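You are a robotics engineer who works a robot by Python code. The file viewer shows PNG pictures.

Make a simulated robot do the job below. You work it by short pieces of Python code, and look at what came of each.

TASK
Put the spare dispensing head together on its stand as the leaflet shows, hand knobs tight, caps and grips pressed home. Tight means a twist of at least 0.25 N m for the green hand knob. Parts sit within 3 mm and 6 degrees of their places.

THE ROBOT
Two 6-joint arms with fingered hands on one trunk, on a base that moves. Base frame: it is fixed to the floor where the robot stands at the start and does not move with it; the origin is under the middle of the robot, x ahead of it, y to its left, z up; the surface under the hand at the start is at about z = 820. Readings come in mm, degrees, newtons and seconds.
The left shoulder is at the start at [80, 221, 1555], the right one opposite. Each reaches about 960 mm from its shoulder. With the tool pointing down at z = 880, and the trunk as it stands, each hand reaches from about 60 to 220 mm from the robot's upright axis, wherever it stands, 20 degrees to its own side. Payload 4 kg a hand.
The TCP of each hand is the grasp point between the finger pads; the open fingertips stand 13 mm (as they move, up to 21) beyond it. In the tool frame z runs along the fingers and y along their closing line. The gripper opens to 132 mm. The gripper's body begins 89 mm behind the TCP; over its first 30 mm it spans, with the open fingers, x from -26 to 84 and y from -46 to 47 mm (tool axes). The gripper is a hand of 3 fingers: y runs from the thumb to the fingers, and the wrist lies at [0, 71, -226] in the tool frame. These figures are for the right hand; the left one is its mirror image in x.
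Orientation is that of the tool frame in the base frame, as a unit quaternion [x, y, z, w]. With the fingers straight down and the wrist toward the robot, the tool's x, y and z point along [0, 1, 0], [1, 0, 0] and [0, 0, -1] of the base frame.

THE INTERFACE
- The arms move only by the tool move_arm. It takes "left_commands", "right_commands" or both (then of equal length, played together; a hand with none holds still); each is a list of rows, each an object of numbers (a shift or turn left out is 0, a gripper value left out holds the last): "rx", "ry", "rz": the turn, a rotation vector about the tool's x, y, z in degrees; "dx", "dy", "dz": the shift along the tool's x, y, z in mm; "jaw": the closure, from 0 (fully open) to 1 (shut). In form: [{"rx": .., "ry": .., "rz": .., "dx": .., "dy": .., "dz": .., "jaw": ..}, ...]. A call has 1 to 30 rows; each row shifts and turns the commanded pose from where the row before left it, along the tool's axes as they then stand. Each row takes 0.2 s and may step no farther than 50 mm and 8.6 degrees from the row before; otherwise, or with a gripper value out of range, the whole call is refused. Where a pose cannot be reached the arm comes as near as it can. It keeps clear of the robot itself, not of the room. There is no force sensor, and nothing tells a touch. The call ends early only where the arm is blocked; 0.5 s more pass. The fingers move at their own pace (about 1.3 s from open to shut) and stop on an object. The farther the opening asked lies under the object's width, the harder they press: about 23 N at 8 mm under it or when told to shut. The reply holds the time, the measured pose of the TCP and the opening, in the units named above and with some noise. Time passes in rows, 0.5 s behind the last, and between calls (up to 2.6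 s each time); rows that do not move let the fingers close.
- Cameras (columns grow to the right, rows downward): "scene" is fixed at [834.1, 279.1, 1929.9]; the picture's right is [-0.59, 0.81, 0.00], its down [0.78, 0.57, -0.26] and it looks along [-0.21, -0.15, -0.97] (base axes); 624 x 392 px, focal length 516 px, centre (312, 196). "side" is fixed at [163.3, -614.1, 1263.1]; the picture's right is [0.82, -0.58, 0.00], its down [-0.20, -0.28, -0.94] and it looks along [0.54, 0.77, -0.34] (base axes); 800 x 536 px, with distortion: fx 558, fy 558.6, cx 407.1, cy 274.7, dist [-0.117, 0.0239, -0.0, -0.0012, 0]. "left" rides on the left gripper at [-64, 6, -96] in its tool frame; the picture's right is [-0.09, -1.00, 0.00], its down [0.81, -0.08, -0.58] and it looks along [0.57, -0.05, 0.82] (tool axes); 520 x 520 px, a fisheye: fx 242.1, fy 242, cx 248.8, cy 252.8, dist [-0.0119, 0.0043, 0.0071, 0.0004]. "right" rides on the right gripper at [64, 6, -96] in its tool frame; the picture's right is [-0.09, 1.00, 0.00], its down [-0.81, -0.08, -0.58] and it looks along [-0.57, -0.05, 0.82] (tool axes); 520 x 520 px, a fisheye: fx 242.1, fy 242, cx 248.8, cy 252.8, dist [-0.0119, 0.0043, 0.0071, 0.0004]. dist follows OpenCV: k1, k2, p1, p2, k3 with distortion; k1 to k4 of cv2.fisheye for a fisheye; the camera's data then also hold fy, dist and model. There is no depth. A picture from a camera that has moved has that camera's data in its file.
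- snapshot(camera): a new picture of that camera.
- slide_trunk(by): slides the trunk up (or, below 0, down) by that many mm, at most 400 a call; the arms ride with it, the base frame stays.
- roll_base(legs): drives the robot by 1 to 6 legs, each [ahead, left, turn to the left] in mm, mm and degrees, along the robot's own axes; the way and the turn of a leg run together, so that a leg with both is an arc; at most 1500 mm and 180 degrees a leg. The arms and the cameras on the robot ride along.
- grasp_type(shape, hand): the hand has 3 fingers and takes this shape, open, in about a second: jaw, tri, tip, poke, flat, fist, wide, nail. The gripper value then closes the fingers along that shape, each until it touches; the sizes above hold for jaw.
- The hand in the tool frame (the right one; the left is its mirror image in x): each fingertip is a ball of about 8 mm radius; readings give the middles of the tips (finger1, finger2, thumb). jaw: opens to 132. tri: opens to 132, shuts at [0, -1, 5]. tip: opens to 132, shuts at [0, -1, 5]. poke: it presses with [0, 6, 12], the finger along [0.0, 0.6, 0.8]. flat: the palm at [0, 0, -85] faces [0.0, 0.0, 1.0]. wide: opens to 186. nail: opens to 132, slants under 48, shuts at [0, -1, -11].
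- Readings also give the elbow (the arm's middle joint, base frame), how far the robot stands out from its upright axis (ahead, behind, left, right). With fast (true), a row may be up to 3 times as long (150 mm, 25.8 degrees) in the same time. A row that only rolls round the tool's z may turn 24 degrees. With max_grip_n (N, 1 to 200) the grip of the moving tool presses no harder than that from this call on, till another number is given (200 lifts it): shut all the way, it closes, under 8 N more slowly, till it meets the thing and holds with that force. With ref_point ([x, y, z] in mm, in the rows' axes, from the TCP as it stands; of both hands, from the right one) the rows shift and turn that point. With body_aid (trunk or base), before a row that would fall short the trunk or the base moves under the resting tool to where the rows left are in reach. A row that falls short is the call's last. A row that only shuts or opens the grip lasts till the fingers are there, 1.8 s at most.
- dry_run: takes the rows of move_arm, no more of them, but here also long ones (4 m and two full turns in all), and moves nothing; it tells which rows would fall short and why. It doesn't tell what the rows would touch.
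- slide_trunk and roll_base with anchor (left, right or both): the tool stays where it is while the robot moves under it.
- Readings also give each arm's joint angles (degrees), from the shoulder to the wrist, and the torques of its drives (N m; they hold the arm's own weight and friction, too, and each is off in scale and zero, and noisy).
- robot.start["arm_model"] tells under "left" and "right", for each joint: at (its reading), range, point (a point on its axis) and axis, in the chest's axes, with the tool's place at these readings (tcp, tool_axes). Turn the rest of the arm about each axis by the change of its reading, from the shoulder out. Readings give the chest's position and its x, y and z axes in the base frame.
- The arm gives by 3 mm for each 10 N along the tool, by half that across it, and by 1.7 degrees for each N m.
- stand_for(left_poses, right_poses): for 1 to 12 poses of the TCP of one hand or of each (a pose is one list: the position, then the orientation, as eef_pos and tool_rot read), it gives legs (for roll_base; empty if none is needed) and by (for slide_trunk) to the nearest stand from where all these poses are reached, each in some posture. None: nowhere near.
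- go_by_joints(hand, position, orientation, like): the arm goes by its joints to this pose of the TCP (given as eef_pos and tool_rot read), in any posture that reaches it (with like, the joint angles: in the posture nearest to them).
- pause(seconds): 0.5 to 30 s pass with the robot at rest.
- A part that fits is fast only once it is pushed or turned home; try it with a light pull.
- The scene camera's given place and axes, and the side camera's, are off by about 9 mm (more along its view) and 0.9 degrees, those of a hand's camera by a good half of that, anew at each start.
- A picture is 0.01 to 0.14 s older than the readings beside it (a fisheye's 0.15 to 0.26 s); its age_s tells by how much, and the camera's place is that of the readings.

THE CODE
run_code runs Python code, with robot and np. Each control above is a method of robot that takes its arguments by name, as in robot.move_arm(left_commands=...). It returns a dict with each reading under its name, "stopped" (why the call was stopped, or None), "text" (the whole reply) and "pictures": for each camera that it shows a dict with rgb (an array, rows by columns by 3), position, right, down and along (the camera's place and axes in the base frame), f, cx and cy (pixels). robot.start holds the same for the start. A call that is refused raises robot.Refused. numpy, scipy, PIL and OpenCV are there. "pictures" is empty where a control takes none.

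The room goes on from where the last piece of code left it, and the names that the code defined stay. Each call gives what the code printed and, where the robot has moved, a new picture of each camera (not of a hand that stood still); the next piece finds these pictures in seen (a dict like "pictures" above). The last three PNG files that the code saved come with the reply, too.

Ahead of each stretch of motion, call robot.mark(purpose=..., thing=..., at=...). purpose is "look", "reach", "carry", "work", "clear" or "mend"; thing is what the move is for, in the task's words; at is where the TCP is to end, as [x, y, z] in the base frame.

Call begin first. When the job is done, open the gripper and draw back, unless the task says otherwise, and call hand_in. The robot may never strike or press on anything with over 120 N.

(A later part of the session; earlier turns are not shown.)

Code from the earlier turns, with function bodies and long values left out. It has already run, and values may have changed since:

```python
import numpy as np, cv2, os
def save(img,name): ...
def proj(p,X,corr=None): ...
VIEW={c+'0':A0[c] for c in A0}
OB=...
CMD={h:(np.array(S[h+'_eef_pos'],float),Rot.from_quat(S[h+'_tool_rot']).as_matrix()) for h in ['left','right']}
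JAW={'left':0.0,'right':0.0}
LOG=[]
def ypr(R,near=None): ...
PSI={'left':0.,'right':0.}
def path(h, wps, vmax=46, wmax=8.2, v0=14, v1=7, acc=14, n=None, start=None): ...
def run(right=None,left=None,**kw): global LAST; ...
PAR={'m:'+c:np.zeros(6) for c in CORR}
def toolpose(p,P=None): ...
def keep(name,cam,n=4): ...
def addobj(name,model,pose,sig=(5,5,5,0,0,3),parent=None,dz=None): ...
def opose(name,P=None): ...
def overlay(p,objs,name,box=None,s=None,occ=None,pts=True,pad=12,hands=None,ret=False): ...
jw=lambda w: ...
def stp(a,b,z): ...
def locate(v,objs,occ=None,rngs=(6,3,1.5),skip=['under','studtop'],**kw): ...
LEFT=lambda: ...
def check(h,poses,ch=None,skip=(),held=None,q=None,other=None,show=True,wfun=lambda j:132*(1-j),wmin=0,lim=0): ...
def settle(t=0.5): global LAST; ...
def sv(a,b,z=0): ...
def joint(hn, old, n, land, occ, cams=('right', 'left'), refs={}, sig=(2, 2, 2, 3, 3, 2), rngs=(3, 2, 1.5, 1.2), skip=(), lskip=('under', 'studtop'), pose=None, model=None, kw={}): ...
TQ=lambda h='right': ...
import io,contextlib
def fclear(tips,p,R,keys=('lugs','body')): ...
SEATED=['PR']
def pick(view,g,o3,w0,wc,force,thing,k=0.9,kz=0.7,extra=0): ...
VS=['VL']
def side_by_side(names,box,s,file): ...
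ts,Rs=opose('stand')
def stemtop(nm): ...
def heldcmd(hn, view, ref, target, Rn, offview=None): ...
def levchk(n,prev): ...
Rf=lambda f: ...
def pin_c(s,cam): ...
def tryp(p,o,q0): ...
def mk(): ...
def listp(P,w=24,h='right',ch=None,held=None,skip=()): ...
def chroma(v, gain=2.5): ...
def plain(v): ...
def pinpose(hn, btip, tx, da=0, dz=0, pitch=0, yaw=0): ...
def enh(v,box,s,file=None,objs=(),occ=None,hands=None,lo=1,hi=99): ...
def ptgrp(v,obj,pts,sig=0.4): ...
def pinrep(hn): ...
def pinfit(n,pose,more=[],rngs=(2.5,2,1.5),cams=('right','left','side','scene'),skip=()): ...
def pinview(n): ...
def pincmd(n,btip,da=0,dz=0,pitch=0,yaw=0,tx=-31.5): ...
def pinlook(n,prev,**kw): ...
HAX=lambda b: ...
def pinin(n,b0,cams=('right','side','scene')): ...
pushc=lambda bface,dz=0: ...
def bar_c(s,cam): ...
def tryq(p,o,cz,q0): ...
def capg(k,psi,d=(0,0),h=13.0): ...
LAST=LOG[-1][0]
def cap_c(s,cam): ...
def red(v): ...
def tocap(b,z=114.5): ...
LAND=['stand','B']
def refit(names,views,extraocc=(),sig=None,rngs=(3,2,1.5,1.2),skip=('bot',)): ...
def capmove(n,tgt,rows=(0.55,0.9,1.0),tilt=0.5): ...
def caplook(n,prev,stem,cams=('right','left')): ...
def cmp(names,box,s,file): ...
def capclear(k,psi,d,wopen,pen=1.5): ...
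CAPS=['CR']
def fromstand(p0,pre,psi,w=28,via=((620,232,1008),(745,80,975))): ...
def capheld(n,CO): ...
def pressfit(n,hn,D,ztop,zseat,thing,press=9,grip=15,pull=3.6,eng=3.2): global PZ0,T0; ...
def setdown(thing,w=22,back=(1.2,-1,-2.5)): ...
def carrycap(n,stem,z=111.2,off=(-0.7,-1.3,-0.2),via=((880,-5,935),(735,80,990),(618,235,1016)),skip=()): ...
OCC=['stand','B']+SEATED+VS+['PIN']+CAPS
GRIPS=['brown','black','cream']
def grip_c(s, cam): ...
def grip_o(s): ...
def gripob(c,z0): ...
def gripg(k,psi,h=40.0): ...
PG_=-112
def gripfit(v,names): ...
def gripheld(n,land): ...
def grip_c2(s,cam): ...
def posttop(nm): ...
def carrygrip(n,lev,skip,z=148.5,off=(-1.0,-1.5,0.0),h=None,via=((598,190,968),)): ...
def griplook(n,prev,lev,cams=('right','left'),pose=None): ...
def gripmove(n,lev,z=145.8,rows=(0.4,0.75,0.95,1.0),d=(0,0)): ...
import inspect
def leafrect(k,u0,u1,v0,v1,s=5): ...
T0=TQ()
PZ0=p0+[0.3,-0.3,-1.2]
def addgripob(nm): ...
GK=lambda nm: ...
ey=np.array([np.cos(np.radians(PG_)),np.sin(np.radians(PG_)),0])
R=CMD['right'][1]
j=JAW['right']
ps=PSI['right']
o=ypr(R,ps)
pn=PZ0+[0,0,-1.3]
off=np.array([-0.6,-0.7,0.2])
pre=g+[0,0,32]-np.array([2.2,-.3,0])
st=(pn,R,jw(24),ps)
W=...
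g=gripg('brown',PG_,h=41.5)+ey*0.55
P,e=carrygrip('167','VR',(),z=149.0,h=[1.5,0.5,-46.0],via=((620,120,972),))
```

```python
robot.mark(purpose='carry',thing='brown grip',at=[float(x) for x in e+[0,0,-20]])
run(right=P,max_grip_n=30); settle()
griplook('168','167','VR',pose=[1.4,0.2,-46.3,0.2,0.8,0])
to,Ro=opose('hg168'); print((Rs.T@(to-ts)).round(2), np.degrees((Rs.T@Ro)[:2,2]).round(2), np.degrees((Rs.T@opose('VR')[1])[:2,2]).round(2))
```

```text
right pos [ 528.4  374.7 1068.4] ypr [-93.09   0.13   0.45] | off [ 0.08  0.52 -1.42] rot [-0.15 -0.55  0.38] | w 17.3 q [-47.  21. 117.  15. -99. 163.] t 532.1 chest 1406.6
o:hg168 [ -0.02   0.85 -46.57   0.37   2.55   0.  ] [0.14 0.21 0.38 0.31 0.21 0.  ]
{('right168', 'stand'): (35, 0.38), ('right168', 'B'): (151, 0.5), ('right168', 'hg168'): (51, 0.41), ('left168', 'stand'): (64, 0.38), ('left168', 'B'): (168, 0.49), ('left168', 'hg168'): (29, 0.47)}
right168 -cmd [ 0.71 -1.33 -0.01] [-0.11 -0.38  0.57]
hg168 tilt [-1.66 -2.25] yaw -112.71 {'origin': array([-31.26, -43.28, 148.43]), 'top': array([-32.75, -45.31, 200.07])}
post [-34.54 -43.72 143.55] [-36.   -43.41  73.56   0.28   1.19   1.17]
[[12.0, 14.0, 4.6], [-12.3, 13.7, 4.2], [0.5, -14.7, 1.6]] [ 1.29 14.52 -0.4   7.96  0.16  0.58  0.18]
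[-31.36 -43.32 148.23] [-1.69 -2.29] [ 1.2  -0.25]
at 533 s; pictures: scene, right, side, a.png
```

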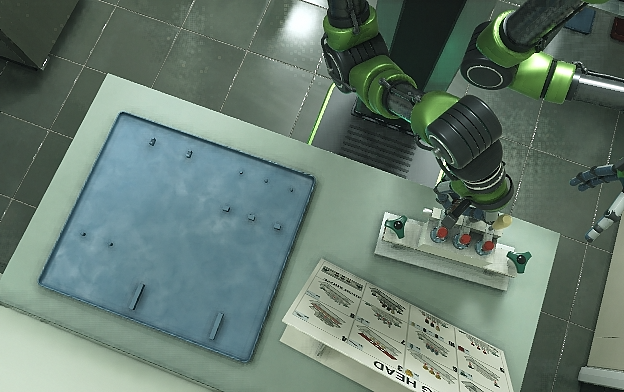

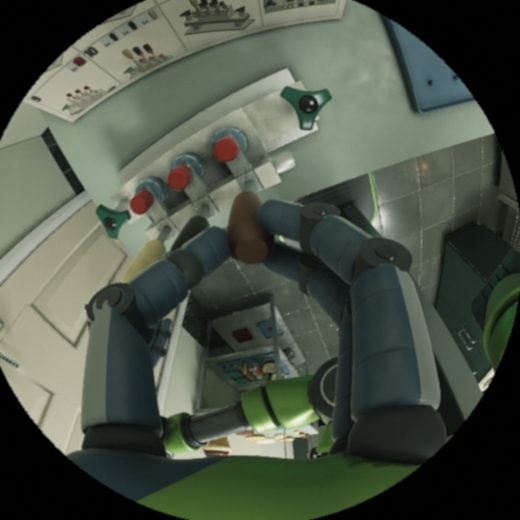

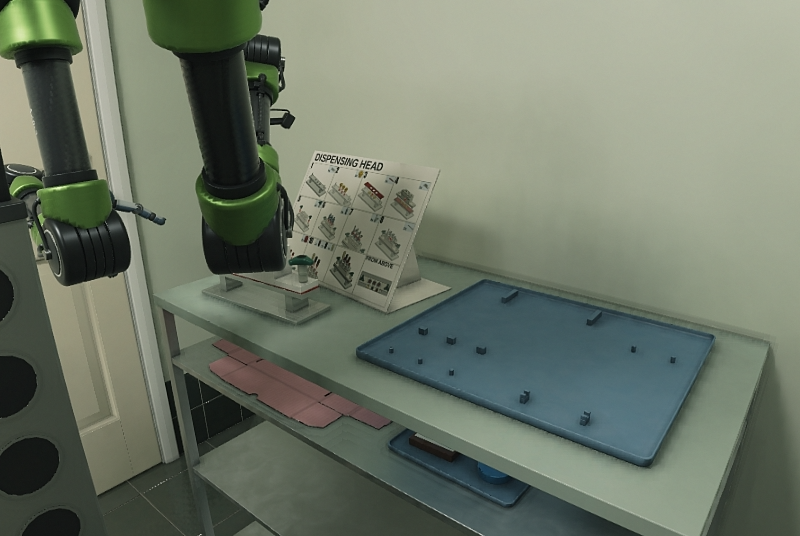

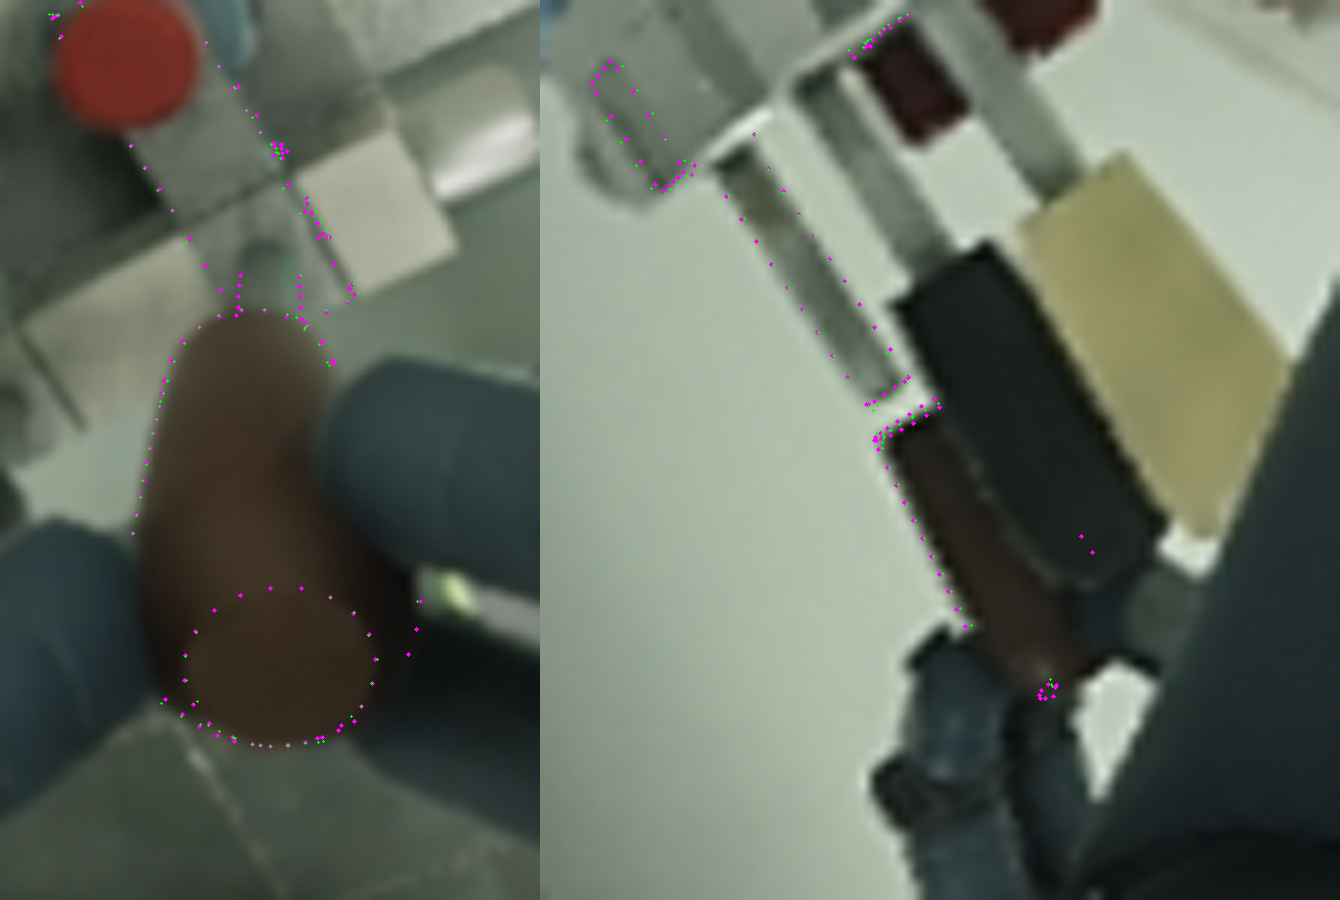

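```python
P=gripmove('168','VR',z=146.0,rows=(0.4,0.8,1.0),d=(0.2,0))
for p in P: print(p[0].round(2),ypr(p[1],p[3]).round(2))
pe,Re=P[-1][:2]; off=toolpose(VIEW['right168'])[0]-VIEW['right168']['cmd'][0]; tips=np.array(LAST['right_fingertips'])
for dz in (-10,-17.3,-21.5): print(dz,fclear(tips,pe+off+[0,0,dz],Re,keys=GK('GM')+['CR','kR']))
robot.mark(purpose='carry',thing='brown grip',at=[float(x) for x in P[-1][0]+[0,0,-17]])
run(right=P); settle()
griplook('169','168','VR')
to,Ro=opose('hg169'); print((Rs.T@(to-ts)).round(2), np.degrees((Rs.T@Ro)[:2,2]).round(2), np.degrees((Rs.T@opose('VR')[1])[:2,2]).round(2))
```

```text
right 3 rows; ik err 0.0 margin (7.7, 'row', 2, 'J', 5) dq 1 qend [ -47.   23.  113.   16. -101.  164.] [('GM2', (11.7, 2)), ('GM3', (11.9, 2)), ('GM1', (13.1, 2)), ('GM0', (28.2, 2)), ('VRp', (37.7, 2))]
[ 527.72  374.52 1068.93] [-93.46  -0.96  -0.73]
[ 527.12  374.87 1068.02] [-93.45  -2.18  -1.36]
[ 527.08  375.18 1067.55] [-93.44  -2.79  -1.67]
-10 {'GM0': 24.0, 'GM1': 11.9, 'GM2': 11.2, 'GM3': 11.2, 'CR': 62.5, 'kR': 111.9}
-17.3 {'GM0': 18.6, 'GM1': 8.5, 'GM2': 7.9, 'GM3': 8.0, 'CR': 55.7, 'kR': 105.1}
-21.5 {'GM0': 16.0, 'GM1': 6.7, 'GM2': 6.1, 'GM3': 6.8, 'CR': 51.8, 'kR': 101.2}
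right pos [ 527.3  374.7 1065.7] ypr [-93.21  -2.56  -1.19] | off [ 0.22 -0.48 -1.85] rot [ 0.2  -0.5   0.24] | w 17.3 q [ -47.   22.  114.   16. -102.  164.] t 533.4 chest 1406.6
o:hg169 [ -0.     0.84 -46.61   0.4    2.56   0.  ] [0.14 0.2  0.34 0.3  0.2  0.  ]
{('right169', 'stand'): (31, 0.23), ('right169', 'B'): (171, 0.49), ('right169', 'hg169'): (50, 0.4), ('left169', 'stand'): (67, 0.38), ('left169', 'B'): (164, 0.47), ('left169', 'hg169'): (32, 0.44)}
right169 -cmd [ 0.58 -0.94 -0.21] [ 0.08 -0.29  0.51]
hg169 tilt [ 0.96 -0.26] yaw -112.78 {'origin': array([-34.24, -43.13, 145.96]), 'top': array([-33.38, -43.36, 197.65])}
post [-34.57 -43.17 143.37] [-35.85 -43.58  73.38  -0.32   1.05   0.79]
[[12.0, 14.0, 4.6], [-12.3, 13.7, 4.2], [0.5, -14.7, 1.6]] [ 2.02 15.12  0.1   7.69  0.09  0.55  0.15]
[-34.32 -43.22 145.95] [ 0.93 -0.31] [1.05 0.34]
at 534 s; pictures: scene, side, a.png
```

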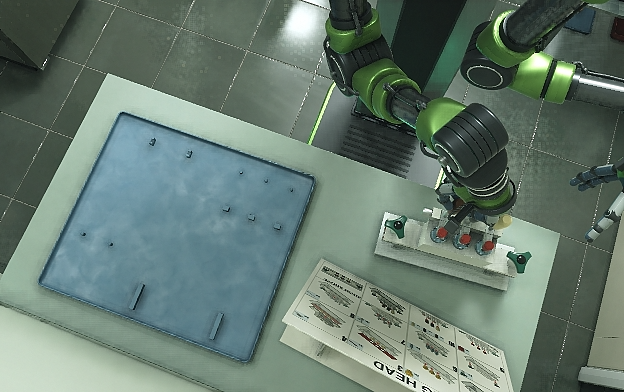

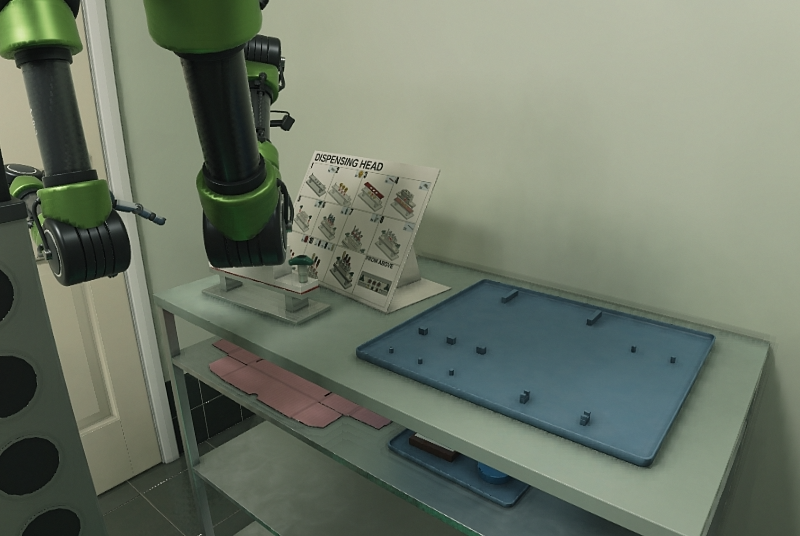

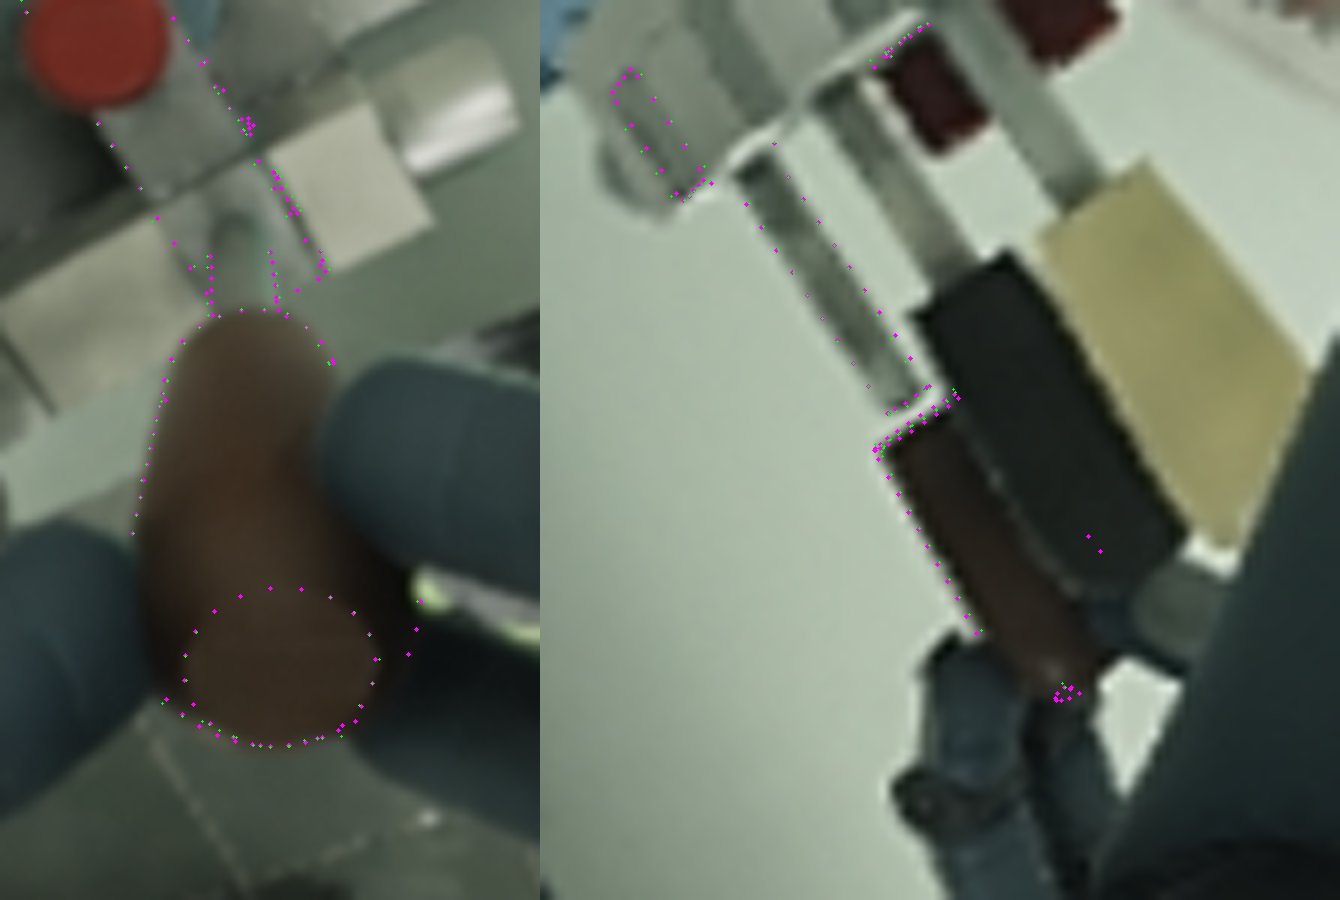

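```python
ok=pressfit('169','hg169',(-0.1,-0.1),143.5,128.6,'brown grip',press=14,grip=30,pull=3.2,eng=3.5)
if ok:
    for n,pv in (('170','169'),('171','170')):
        for c in ('right','left'):
            with contextlib.redirect_stdout(io.StringIO()): locate(c+n,LAND,occ=OCC,rngs=(6,4,2),**({'hands':[VIEW['left'+n],VIEW['right'+n]]} if c=='left' else {}))
        pose=PAR['o:hg'+pv].copy()
        pose[2]=-(( Rs.T@(toolpose(VIEW['right'+n])[0]-ts))[2]-(128.6 if n=='170' else 130.5))
        sp=joint('hg'+n,'hg'+pv,n,LAND,OCC,cams=('right','left'),refs={'top':(0,0,51.7)},sig=(1.5,1.5,2.5,2,2,1e-3),lskip=('under','studtop','bot'),rngs=(4,3,2,1.5,1.2),pose=pose,kw={'left':{'filt':lambda X,u,t:t!='flat'}})
    cmp(['left169','left170','left171'],(280,305,360,395),6,'/tmp/a.png')
```

```text
right pos [ 525.9  375.6 1062.5] ypr [-93.1   -2.67  -1.19] | off [-1.12  0.55  0.89] rot [ 0.09 -0.49  0.35] | w 15.7 q [ -47.   22.  114.   16. -101.  164.] t 535.6 chest 1406.6
[-0.32  0.13 -0.51 -0.28  0.16  0.12  0.07]
right pos [ 526.3  375.9 1047.8] ypr [-92.98  -2.43  -0.85] | off [-0.72  0.85 11.59] rot [ 0.31 -0.84  0.47] | w 17.4 q [-47.  20. 113.  15. -98. 163.] t 537.5 chest 1405.8
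pressed [ -0.7  -12.11  -1.    -8.09  -0.46  -1.01  -0.06] [[12.2, 15.0, 4.2], [-12.3, 12.3, 4.1], [0.0, -11.5, 0.7]]
right pos [ 527.2  375.6 1051.3] ypr [-93.1   -2.79  -1.3 ] | off [ 0.18  0.55 -2.11] rot [-0.02 -0.37  0.35] | w 14.1 q [-47.  21. 114.  16. -99. 164.] t 539.1 chest 1406.5
pulled [-1.34  1.89 -0.35  2.13  0.28  0.38  0.14]
o:hg170 [  0.7    0.4  -44.33  -0.5    3.19   0.  ] [0.15 0.21 0.33 0.31 0.22 0.  ]
{('right170', 'stand'): (31, 0.33), ('right170', 'B'): (161, 0.5), ('right170', 'hg170'): (47, 0.38), ('left170', 'stand'): (71, 0.43), ('left170', 'B'): (162, 0.45), ('left170', 'hg170'): (34, 0.35)}
right170 -cmd [-0.22 -0.7  11.59] [ 0.39 -0.68  0.6 ]
hg170 tilt [ 1.08 -1.35] yaw -112.73 {'origin': array([-35.23, -43.  , 128.71]), 'top': array([-34.26, -44.23, 180.38])}
o:hg171 [  0.47   0.6  -47.22   0.46   3.74  -0.  ] [0.14 0.2  0.33 0.28 0.21 0.  ]
{('right171', 'stand'): (30, 0.25), ('right171', 'B'): (174, 0.48), ('right171', 'hg171'): (46, 0.42), ('left171', 'stand'): (66, 0.43), ('left171', 'B'): (163, 0.45), ('left171', 'hg171'): (35, 0.36)}
right171 -cmd [ 0.22 -0.96 -1.68] [-0.11 -0.31  0.53]
hg171 tilt [ 0.49 -1.14] yaw -112.78 {'origin': array([-35.15, -43.64, 129.77]), 'top': array([-34.7 , -44.67, 181.46])}
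at 539 s; pictures: scene, right, side, a.png
```

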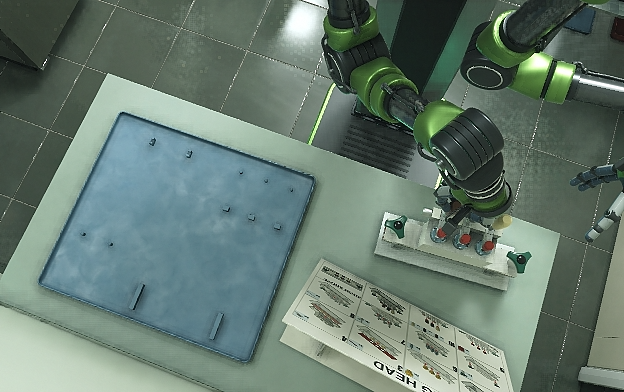

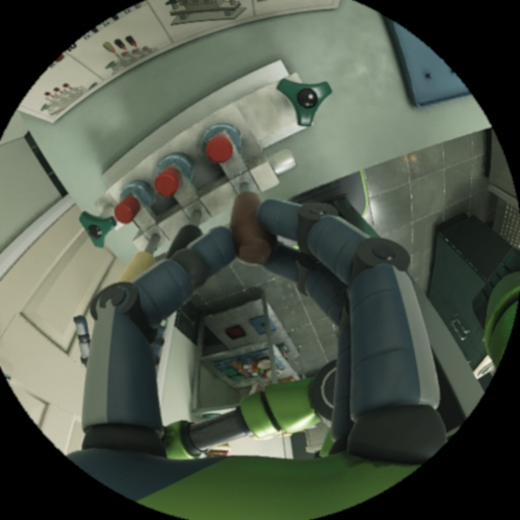

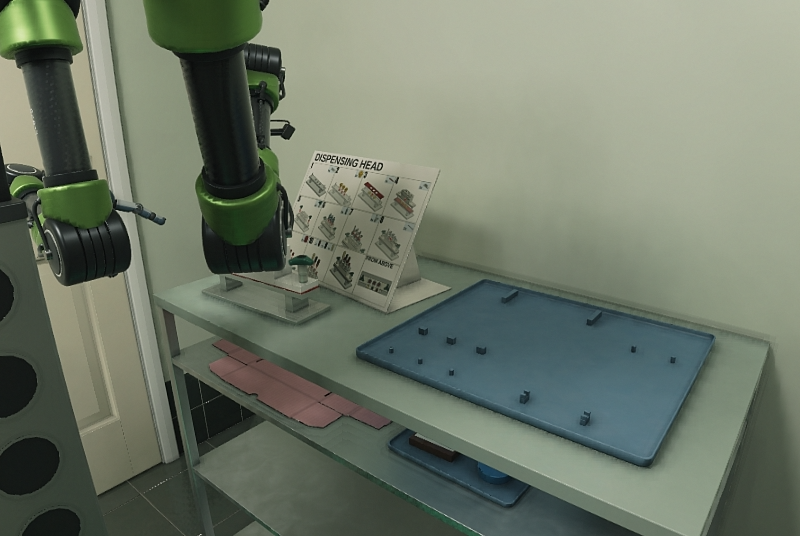

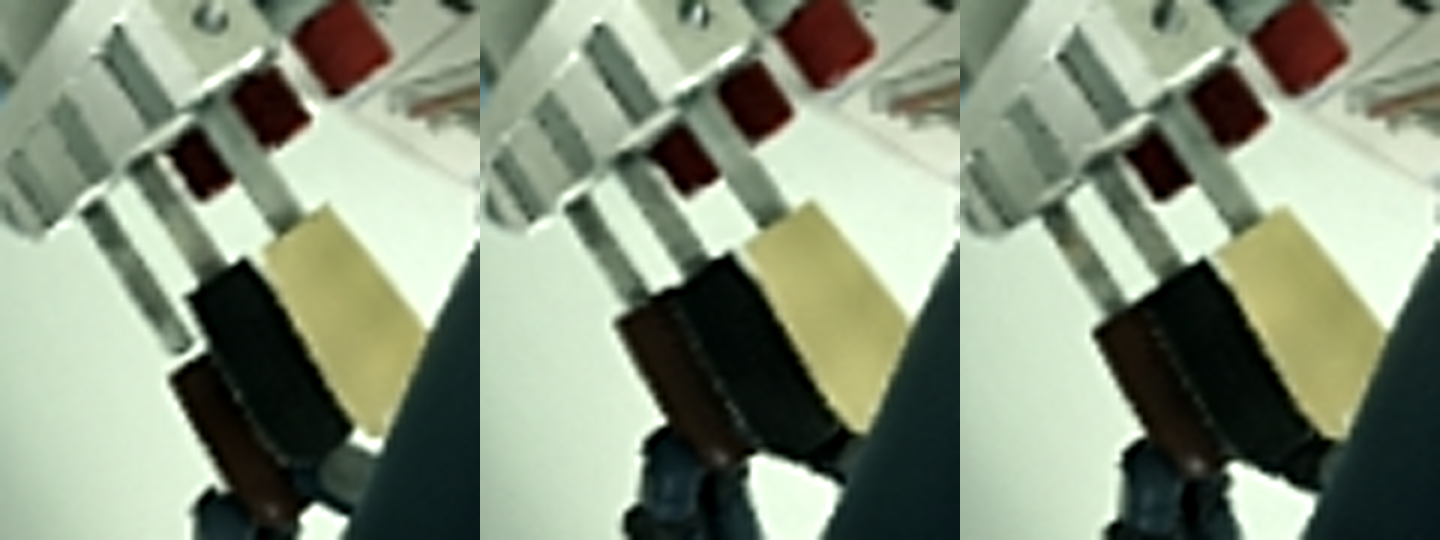

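```python
tq=lambda r_:np.array(r_[[k for k in r_ if 'right' in k and 'torq' in k][0]])
kp=[k for k in LOG[-1][0] if 'right' in k and 'pos' in k][0]
for r_,c in LOG:
    if 405<r_['time']<478:
        p=np.array(r_[kp]); pc,Rc=c['right']; s_=Rs.T@(pc-ts)
        if abs(s_[0])<10 and s_[2]<135: print(r_['time'],s_.round(1),'off',(p-pc).round(1),'w',r_['right_width'],tq(r_))
for k,v in VIEW.items():
    d=''.join(ch for ch in k if ch.isdigit())
    if d and 124<=int(d)<=148 and v['cam']=='right': print(k,(Rs.T@(v['cmd'][0]-ts)).round(1),(v['tool'][0]-v['cmd'][0]).round(1),'left'+d in VIEW)
```

```text
418.1 [ -0.4 -39.9 132.7] off [-2.1 -0.1 -1. ] w 9.9 [ 1.93 14.41 -0.74  8.26  0.4   0.46  0.09]
419.3 [  2.6 -39.9 126.6] off [-0.4  0.2 -1.6] w 10.0 [ 1.3  13.81 -0.09  8.58  0.15  0.48  0.13]
421.4 [  0.8 -40.6 120.6] off [-1.5 -0.  -0.2] w 10.0 [ 1.86 14.16 -0.77  8.47  0.41  0.43  0.13]
423.2 [  0.9 -40.2 109.6] off [-0.6  0.4  0.3] w 10.0 [ 1.42 14.01 -0.19  8.47  0.28  0.56  0.1 ]
424.5 [  0.9 -40.2 105.1] off [-0.3  0.3  2.5] w 10.6 [ 2.2  10.8  -0.36  6.12 -0.05  0.22  0.13]
425.9 [  0.9 -40.2 100.6] off [0.1 1.1 4.9] w 11.4 [ 1.76  6.26 -0.31  2.44 -0.33 -0.04  0.14]
427.7 [  0.9 -40.2 110.2] off [ 0.2 -0.  -1.1] w 11.0 [ 0.98 15.17 -0.18  8.73  0.41  0.63  0.26]
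429.1 [  0.9 -40.2 113.2] off [-0.3  0.6 -1.3] w 11.0 [ 1.05 16.11  0.1   9.61  0.48  0.6   0.17]
430.4 [  0.9 -40.2 107.1] off [-1.3  0.3  0.5] w 11.1 [ 1.31 12.2  -0.63  7.29  0.26  0.38  0.16]
431.8 [  0.9 -40.2 107.1] off [-1.1  0.3 -0.1] w 20.0 [ 1.72 14.32 -0.77  8.86  0.4   0.4   0.16]
445.1 [  0.8   4.4 128.2] off [-0.3 -0.6 -0.3] w 9.9 [ 1.75 15.61 -0.16  8.95  0.4   0.31  0.01]
447.0 [ -0.3   4.3 122.4] off [-0.8 -0.6 -1.7] w 9.8 [ 2.03 15.17 -0.39  8.21  0.19  0.47  0.15]
448.9 [ -0.3   4.3 101.9] off [0.2 1.  6.3] w 9.7 [ 0.78  7.55 -0.3   3.49 -0.15 -0.2   0.31]
450.5 [ -0.3   4.3 114.5] off [-0.   0.4 -1.9] w 8.0 [ 1.64 17.21 -0.27 10.21  0.52  0.71  0.11]
451.3 [ -0.3   4.3 108.4] off [-0.7 -0.2  1.3] w 8.6 [ 0.32 13.69 -0.36  7.94  0.39  0.37  0.23]
452.5 [ -0.3   4.3 108.4] off [-1.2  0.6 -0.8] w 23.7 [ 1.52 15.78 -0.7   8.35  0.33  0.38  0.16]
465.0 [  3.2  47.7 128.1] off [-1.7 -0.6 -0.8] w 12.1 [ 1.96 16.7  -0.81  9.17  0.38  0.36  0.17]
467.0 [  3.4  47.4 120.9] off [-1.2 -1.8 -0.4] w 12.1 [ 1.79 16.83 -0.35  8.88  0.44  0.52  0.17]
468.8 [  3.4  47.4 100.6] off [-2.1  1.1  7.5] w 12.1 [ 1.19  8.17 -0.21  2.98 -0.38 -0.22  0.  ]
470.1 [  3.4  47.4 113.2] off [-2.2 -0.6  0.1] w 11.2 [ 2.44 18.16 -0.44 10.39  0.35  0.59  0.13]
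471.0 [  3.4  47.4 115.8] off [-1.4  0.7 -2.1] w 11.0 [ 1.63 19.49 -0.29 11.3   0.4   0.85  0.03]
472.1 [  3.4  47.4 107.6] off [-0.7 -0.6  2.5] w 11.0 [ 2.21 13.93 -0.11  7.38  0.04  0.34  0.11]
473.8 [  3.4  47.4 107.6] off [-2.  -1.   0.6] w 23.0 [ 0.96 16.83 -0.78  9.6   0.24  0.4   0.22]
right124 [ 249.  -656.4   -0.4] [2.1 0.7 1.5] True
right125 [ 246.6 -656.7  -33.7] [2.1 2.2 1.4] False
right126 [ -0.4 -39.9 132.7] [-1.9 -0.3 -1.1] True
right127 [  2.6 -39.9 126.6] [-0.5  0.3 -1.5] True
right128 [  0.8 -40.6 120.6] [-1.5 -0.2 -0.2] True
right129 [  0.9 -40.2 109.6] [-0.6  0.4  0.2] True
right130 [  0.9 -40.2 105.1] [-0.4  0.2  2.4] True
right131 [  0.9 -40.2 100.6] [0.  1.  4.8] True
right132 [  0.9 -40.2 110.2] [ 0.2  0.4 -1.1] True
right133 [  0.9 -40.2 113.2] [-0.2  0.8 -1.1] True
right134 [  0.9 -40.2 107.1] [-1.1  0.3 -0.1] True
right135 [ 249.8 -581.6   -3.4] [1.9 2.3 2.6] False
right136 [ 250.2 -583.1  -33.5] [2.3 1.3 1.4] False
right137 [  0.8   4.4 128.2] [-0.2 -0.7 -0.4] True
right138 [ -0.3   4.3 101.9] [0.2 1.  6.3] True
right139 [ -0.3   4.3 114.5] [-0.   0.4 -1.9] True
right140 [ -0.3   4.3 108.4] [-1.2  0.6 -0.8] True
right141 [ 300.6 -442.6  -10.4] [3.2 0.4 1.5] False
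right142 [ 300.2 -440.3  -33. ] [1.5 0.3 1.2] False
right143 [  3.2  47.7 128.1] [-2.2 -0.8  0.6] True
right144 [  3.4  47.4 100.6] [-2.1  1.1  7.5] True
right145 [  3.4  47.4 113.2] [-2.2 -0.6  0.1] True
right146 [  3.4  47.4 115.8] [-1.4  0.7 -2.1] True
right147 [  3.4  47.4 107.6] [-2.  -1.   0.6] True
right148 [ -38.4 -353.4   26.6] [ 2.5 -0.7  0.1] False
at 539 s; pictures: none, as the robot has not moved
```

```python
def crop_at(v,X,hw=(26,26),s=10):
    c=proj(VIEW[v],X[None])[0]; a=VIEW[v]['rgb'].astype(np.float32)
    up=proj(VIEW[v],(X+[0,0,5])[None])[0]-c; up/=np.linalg.norm(up); rt=np.array([-up[1],up[0]])
    U,V=np.meshgrid(np.arange(-hw[0],hw[0],1/s),np.arange(-hw[1],hw[1],1/s)); uv=c+U[...,None]*rt-V[...,None]*up
    b=cv2.remap(a,(uv[...,0]-.5).astype(np.float32),(uv[...,1]-.5).astype(np.float32),cv2.INTER_CUBIC); l,h=np.percentile(b,1),np.percentile(b,99)
    im=np.clip((b-l)/(h-l)*255,0,255).astype(np.uint8).copy(); cv2.putText(im,v,(5,20),0,.6,(255,255,0),2); return im
rows=[]
for b_,vs in ((-44,('left131','left133','left134')),(0,('left138','left139','left140')),(44,('left144','left146','left147'))):
    rows.append(np.hstack([crop_at(v,stp(0,b_,88),(26,22),9) for v in vs]))
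save(np.vstack(rows),'/tmp/a.png')
rows=[]
for b_,vs in ((-44,('right131','right133','right134')),(0,('right138','right139','right140')),(44,('right144','right146','right147'))):
    rows.append(np.hstack([enh(v,(190,170,346,310),3) for v in vs]))
save(np.vstack(rows),'/tmp/b.png')
```

```text
at 539 s; pictures: a.png, b.png
```

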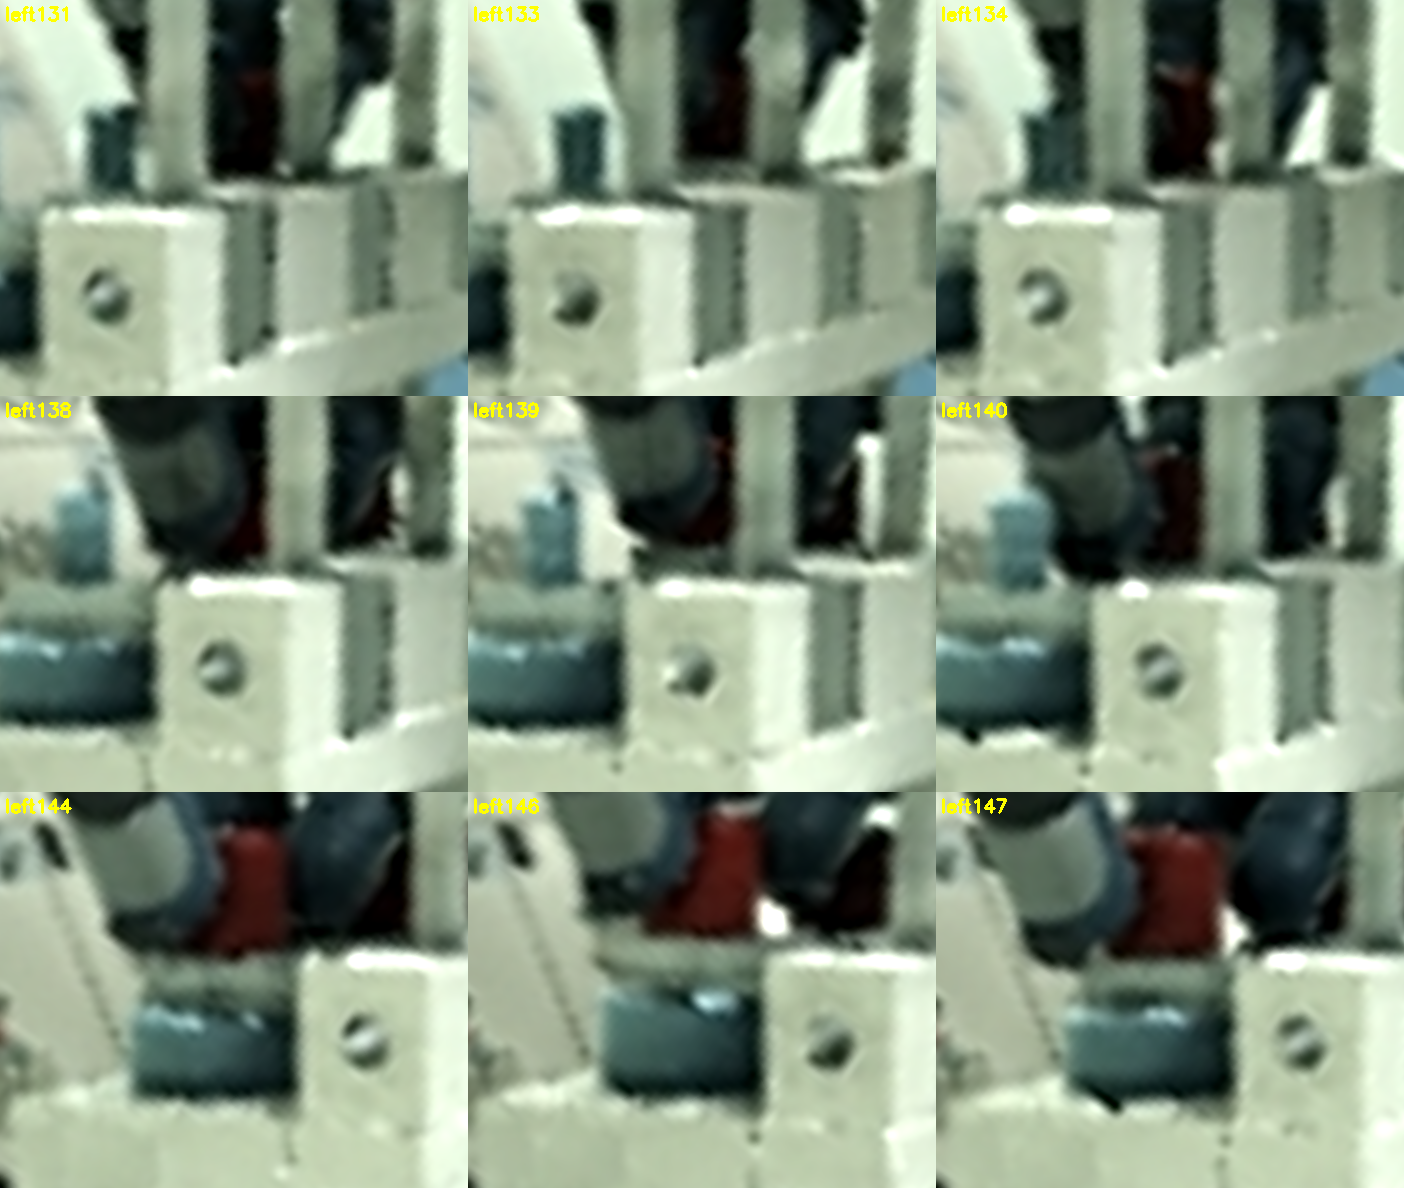

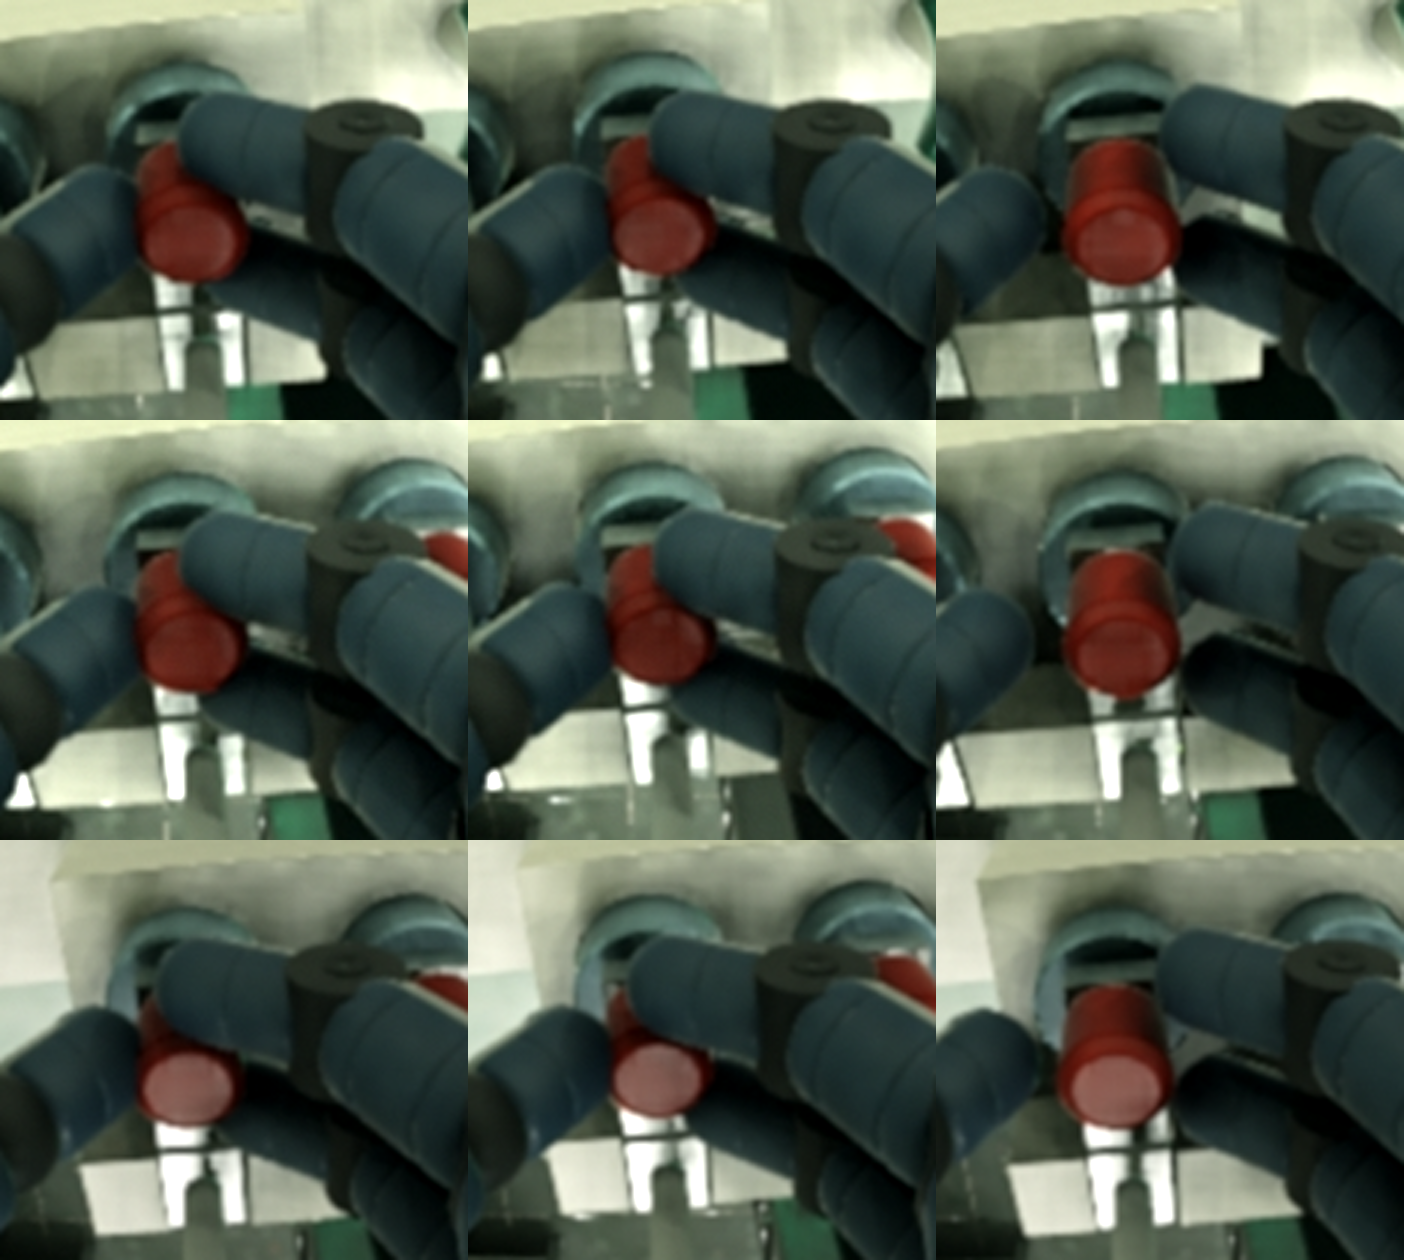

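```python
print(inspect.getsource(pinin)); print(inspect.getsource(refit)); print(SEATED,VS,CAPS)
addobj('GR','grip',[-34.9,-43.4,128.6,0,0.8,0],(1,1,1,1.5,1.5,1e-3),'stand'); addgripob('GR'); OCC.append('GR')
R=CMD['right'][1]; j=JAW['right']; ps=PSI['right']; o=ypr(R,ps); pn=PZ0+[0,0,-0.8]
off=np.array([0.2,-0.9,0.2])
for w in (23,24,25,26):
    tp=np.array([[12,w/2+7.5,5],[-12,w/2+7.5,5],[0,-w/2-8,4]])
    print(w,[ (min(fclear(tp,pn+off+[0,0,dz],R,keys=GK('GM')).values()),min(fclear(tp,pn+off+[0,0,dz],R,keys=GK('GR')).values())) for dz in (0,4,8,14)])
st=(pn,R,jw(26),ps)
W=[(pn+[0,0,17],(ps,o[1]*.8,o[2]*.8),jw(26)),(pn+sv(-3,-10,0)+[0,0,38],(ps-1,-1,0),jw(34)),(pn+sv(-25,-65,0)+[0,0,62],(-97,0,0),jw(90)),(pn+sv(-45,-115,0)+[0,0,70],(-100,0,0),0.0)]
P=path('right',W,v0=9,v1=7,vmax=30,start=st); listp([st]+P,w=26); check('right',P,other=LEFT(),wmin=26,lim=-5)
save(np.hstack([enh(v,(220,120,320,210),7) for v in ('right168','right171')]),'/tmp/a.png')
```

```text
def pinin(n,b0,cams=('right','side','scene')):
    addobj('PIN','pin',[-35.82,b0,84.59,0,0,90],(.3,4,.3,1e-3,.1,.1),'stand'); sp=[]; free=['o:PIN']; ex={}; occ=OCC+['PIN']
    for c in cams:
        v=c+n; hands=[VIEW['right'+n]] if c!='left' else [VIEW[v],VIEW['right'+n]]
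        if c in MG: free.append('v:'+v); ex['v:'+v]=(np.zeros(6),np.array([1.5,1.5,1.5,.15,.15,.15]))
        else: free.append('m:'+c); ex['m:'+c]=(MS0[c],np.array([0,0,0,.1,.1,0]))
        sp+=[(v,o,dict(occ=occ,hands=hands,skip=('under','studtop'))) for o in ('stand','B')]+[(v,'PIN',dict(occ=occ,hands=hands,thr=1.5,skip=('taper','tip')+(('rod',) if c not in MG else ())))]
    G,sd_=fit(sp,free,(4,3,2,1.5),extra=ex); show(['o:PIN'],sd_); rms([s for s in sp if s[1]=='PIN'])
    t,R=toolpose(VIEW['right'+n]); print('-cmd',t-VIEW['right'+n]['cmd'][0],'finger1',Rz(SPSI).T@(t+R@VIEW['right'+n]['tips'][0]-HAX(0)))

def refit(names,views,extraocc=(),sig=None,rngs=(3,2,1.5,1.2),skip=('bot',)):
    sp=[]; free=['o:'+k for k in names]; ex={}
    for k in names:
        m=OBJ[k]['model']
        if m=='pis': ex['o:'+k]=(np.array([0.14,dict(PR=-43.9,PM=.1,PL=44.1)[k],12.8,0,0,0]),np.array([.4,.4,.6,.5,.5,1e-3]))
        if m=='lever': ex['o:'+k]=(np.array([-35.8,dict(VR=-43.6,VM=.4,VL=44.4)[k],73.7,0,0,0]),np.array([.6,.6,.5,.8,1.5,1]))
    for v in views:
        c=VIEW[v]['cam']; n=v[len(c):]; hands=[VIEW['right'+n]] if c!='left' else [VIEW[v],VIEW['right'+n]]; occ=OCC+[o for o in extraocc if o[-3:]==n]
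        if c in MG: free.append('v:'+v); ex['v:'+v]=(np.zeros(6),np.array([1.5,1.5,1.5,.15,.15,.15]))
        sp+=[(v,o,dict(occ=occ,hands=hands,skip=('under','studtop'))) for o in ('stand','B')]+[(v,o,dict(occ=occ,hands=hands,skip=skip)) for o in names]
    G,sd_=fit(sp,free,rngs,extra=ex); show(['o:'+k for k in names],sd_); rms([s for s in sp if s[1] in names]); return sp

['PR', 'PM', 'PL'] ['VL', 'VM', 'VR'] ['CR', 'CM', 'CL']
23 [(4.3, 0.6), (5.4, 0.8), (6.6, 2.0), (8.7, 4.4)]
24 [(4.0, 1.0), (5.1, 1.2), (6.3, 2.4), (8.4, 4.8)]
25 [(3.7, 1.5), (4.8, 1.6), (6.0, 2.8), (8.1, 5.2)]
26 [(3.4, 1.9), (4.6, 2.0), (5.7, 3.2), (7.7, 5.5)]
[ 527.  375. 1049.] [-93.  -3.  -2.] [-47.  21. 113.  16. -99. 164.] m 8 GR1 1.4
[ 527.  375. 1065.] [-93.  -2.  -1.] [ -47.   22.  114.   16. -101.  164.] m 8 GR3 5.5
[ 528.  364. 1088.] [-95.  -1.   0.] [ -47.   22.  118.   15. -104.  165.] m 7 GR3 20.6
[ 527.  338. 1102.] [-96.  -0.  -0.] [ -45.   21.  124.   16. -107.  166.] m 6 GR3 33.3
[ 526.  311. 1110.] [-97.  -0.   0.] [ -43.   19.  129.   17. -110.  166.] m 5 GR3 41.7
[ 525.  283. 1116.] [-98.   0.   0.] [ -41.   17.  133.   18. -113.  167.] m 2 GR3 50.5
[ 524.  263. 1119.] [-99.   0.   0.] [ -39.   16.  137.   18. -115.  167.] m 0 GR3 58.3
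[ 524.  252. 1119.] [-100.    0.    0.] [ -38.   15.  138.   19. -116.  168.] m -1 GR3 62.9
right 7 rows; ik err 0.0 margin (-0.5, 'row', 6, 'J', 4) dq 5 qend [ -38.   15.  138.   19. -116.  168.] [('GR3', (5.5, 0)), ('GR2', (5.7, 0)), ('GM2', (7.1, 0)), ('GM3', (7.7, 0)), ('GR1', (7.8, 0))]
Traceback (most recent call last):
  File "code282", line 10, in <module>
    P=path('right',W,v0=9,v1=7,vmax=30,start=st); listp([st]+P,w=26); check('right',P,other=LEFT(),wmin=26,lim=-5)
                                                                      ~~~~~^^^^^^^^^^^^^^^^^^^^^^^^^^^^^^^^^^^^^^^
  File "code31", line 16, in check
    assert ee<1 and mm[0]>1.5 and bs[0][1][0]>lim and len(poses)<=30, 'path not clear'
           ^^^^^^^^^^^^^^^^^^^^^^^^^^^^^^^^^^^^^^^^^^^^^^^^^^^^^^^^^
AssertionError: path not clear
at 539 s; pictures: none, as the robot has not moved
```

```python
W=[(pn+[0,0,17],(ps,o[1]*.8,o[2]*.8),jw(26)),(pn+sv(0,-10,0)+[0,0,38],(ps-1,-1,0),jw(32)),(pn+sv(-6,-75,0)+[0,0,48],(-99,0,0),jw(85)),(pn+sv(-14,-150,0)+[0,0,46],(-105,0,0),0.0)]
P=path('right',W,v0=9,v1=7,vmax=30,start=st); listp([st]+P,w=26); check('right',P,other=LEFT(),wmin=26,lim=0)
save(np.hstack([enh(v,(220,120,320,210),7) for v in ('right168','right171')]),'/tmp/a.png')
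```

```text
[ 527.  375. 1049.] [-93.  -3.  -2.] [-47.  21. 113.  16. -99. 164.] m 8 GR1 1.4
[ 527.  375. 1064.] [-93.  -2.  -1.] [ -47.   22.  114.   16. -101.  164.] m 8 GR3 5.3
[ 530.  366. 1087.] [-94.  -1.  -0.] [ -46.   23.  118.   15. -103.  165.] m 7 GR3 20.1
[ 538.  340. 1095.] [-96.  -0.   0.] [ -44.   21.  122.   16. -105.  165.] m 7 GR3 26.2
[ 544.  312. 1097.] [-98.  -0.  -0.] [ -41.   19.  126.   17. -107.  165.] m 7 GR3 33.0
[ 551.  285. 1097.] [-100.    0.    0.] [ -38.   17.  130.   18. -109.  165.] m 6 GR3 44.5
[ 558.  259. 1097.] [-102.    0.    0.] [ -35.   15.  133.   18. -110.  165.] m 5 GR3 60.2
[ 562.  240. 1096.] [-104.    0.    0.] [ -33.   13.  135.   19. -111.  165.] m 4 GR3 73.4
[ 565.  229. 1095.] [-105.    0.    0.] [ -31.   12.  136.   19. -111.  165.] m 4 GR2 81.2
right 8 rows; ik err 0.0 margin (3.9, 'row', 7, 'J', 4) dq 5 qend [ -31.   12.  136.   19. -111.  165.] [('GR3', (5.3, 0)), ('GR2', (5.4, 0)), ('GM2', (6.9, 0)), ('GR1', (7.3, 0)), ('GM3', (7.6, 0))]
at 539 s; pictures: a.png
```

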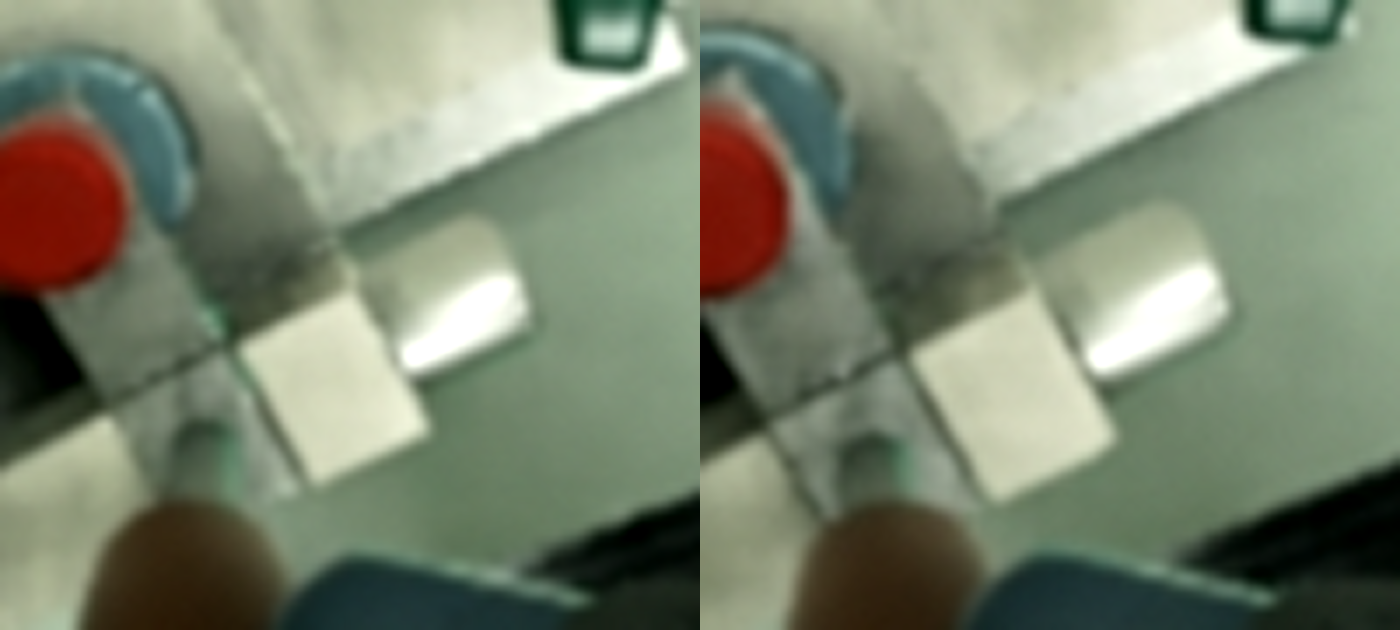

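```python
robot.mark(purpose='clear',thing='brown grip',at=[float(x) for x in P[-1][0]])
run(right=[(pn,R,j,ps),(pn,R,j,ps),st]); print(TQ()-T0,LAST['right_fingertips'])
run(right=P); settle()
for cam in ('right','left','side','scene'): keep(cam+'172',cam,6)
save(np.hstack([cv2.resize(VIEW[c+'172']['rgb'],None,fx=1.5,fy=1.5,interpolation=cv2.INTER_CUBIC) for c in ('right','left')]),'/tmp/a.png')
save(enh('side172',(185,130,450,335),5),'/tmp/b.png')
save(enh('scene172',(360,185,545,305),7),'/tmp/c.png')
```

```text
right pos [ 527.5  375.2 1047.6] ypr [-93.1   -2.67  -1.19] | off [ 0.48  0.15 -1.81] rot [ 0.09 -0.49  0.35] | w 25.3 q [-47.  20. 113.  16. -99. 164.] t 540.9 chest 1406.9
[-0.12 -1.39 -0.52  0.48  0.04 -0.13  0.03] [[12.0, 21.2, 5.5], [-12.3, 19.3, 5.4], [-0.5, -21.4, 4.1]]
right pos [ 565.8  228.6 1094.1] ypr [-104.7     0.13    0.1 ] | off [ 1.08 -0.59 -1.31] rot [ 0.1  -0.13  0.3 ] | w 129.9 q [ -32.   12.  137.   19. -111.  165.] t 543.1 chest 1405.6
at 544 s; pictures: scene, right, side, a.png, b.png, c.png
```

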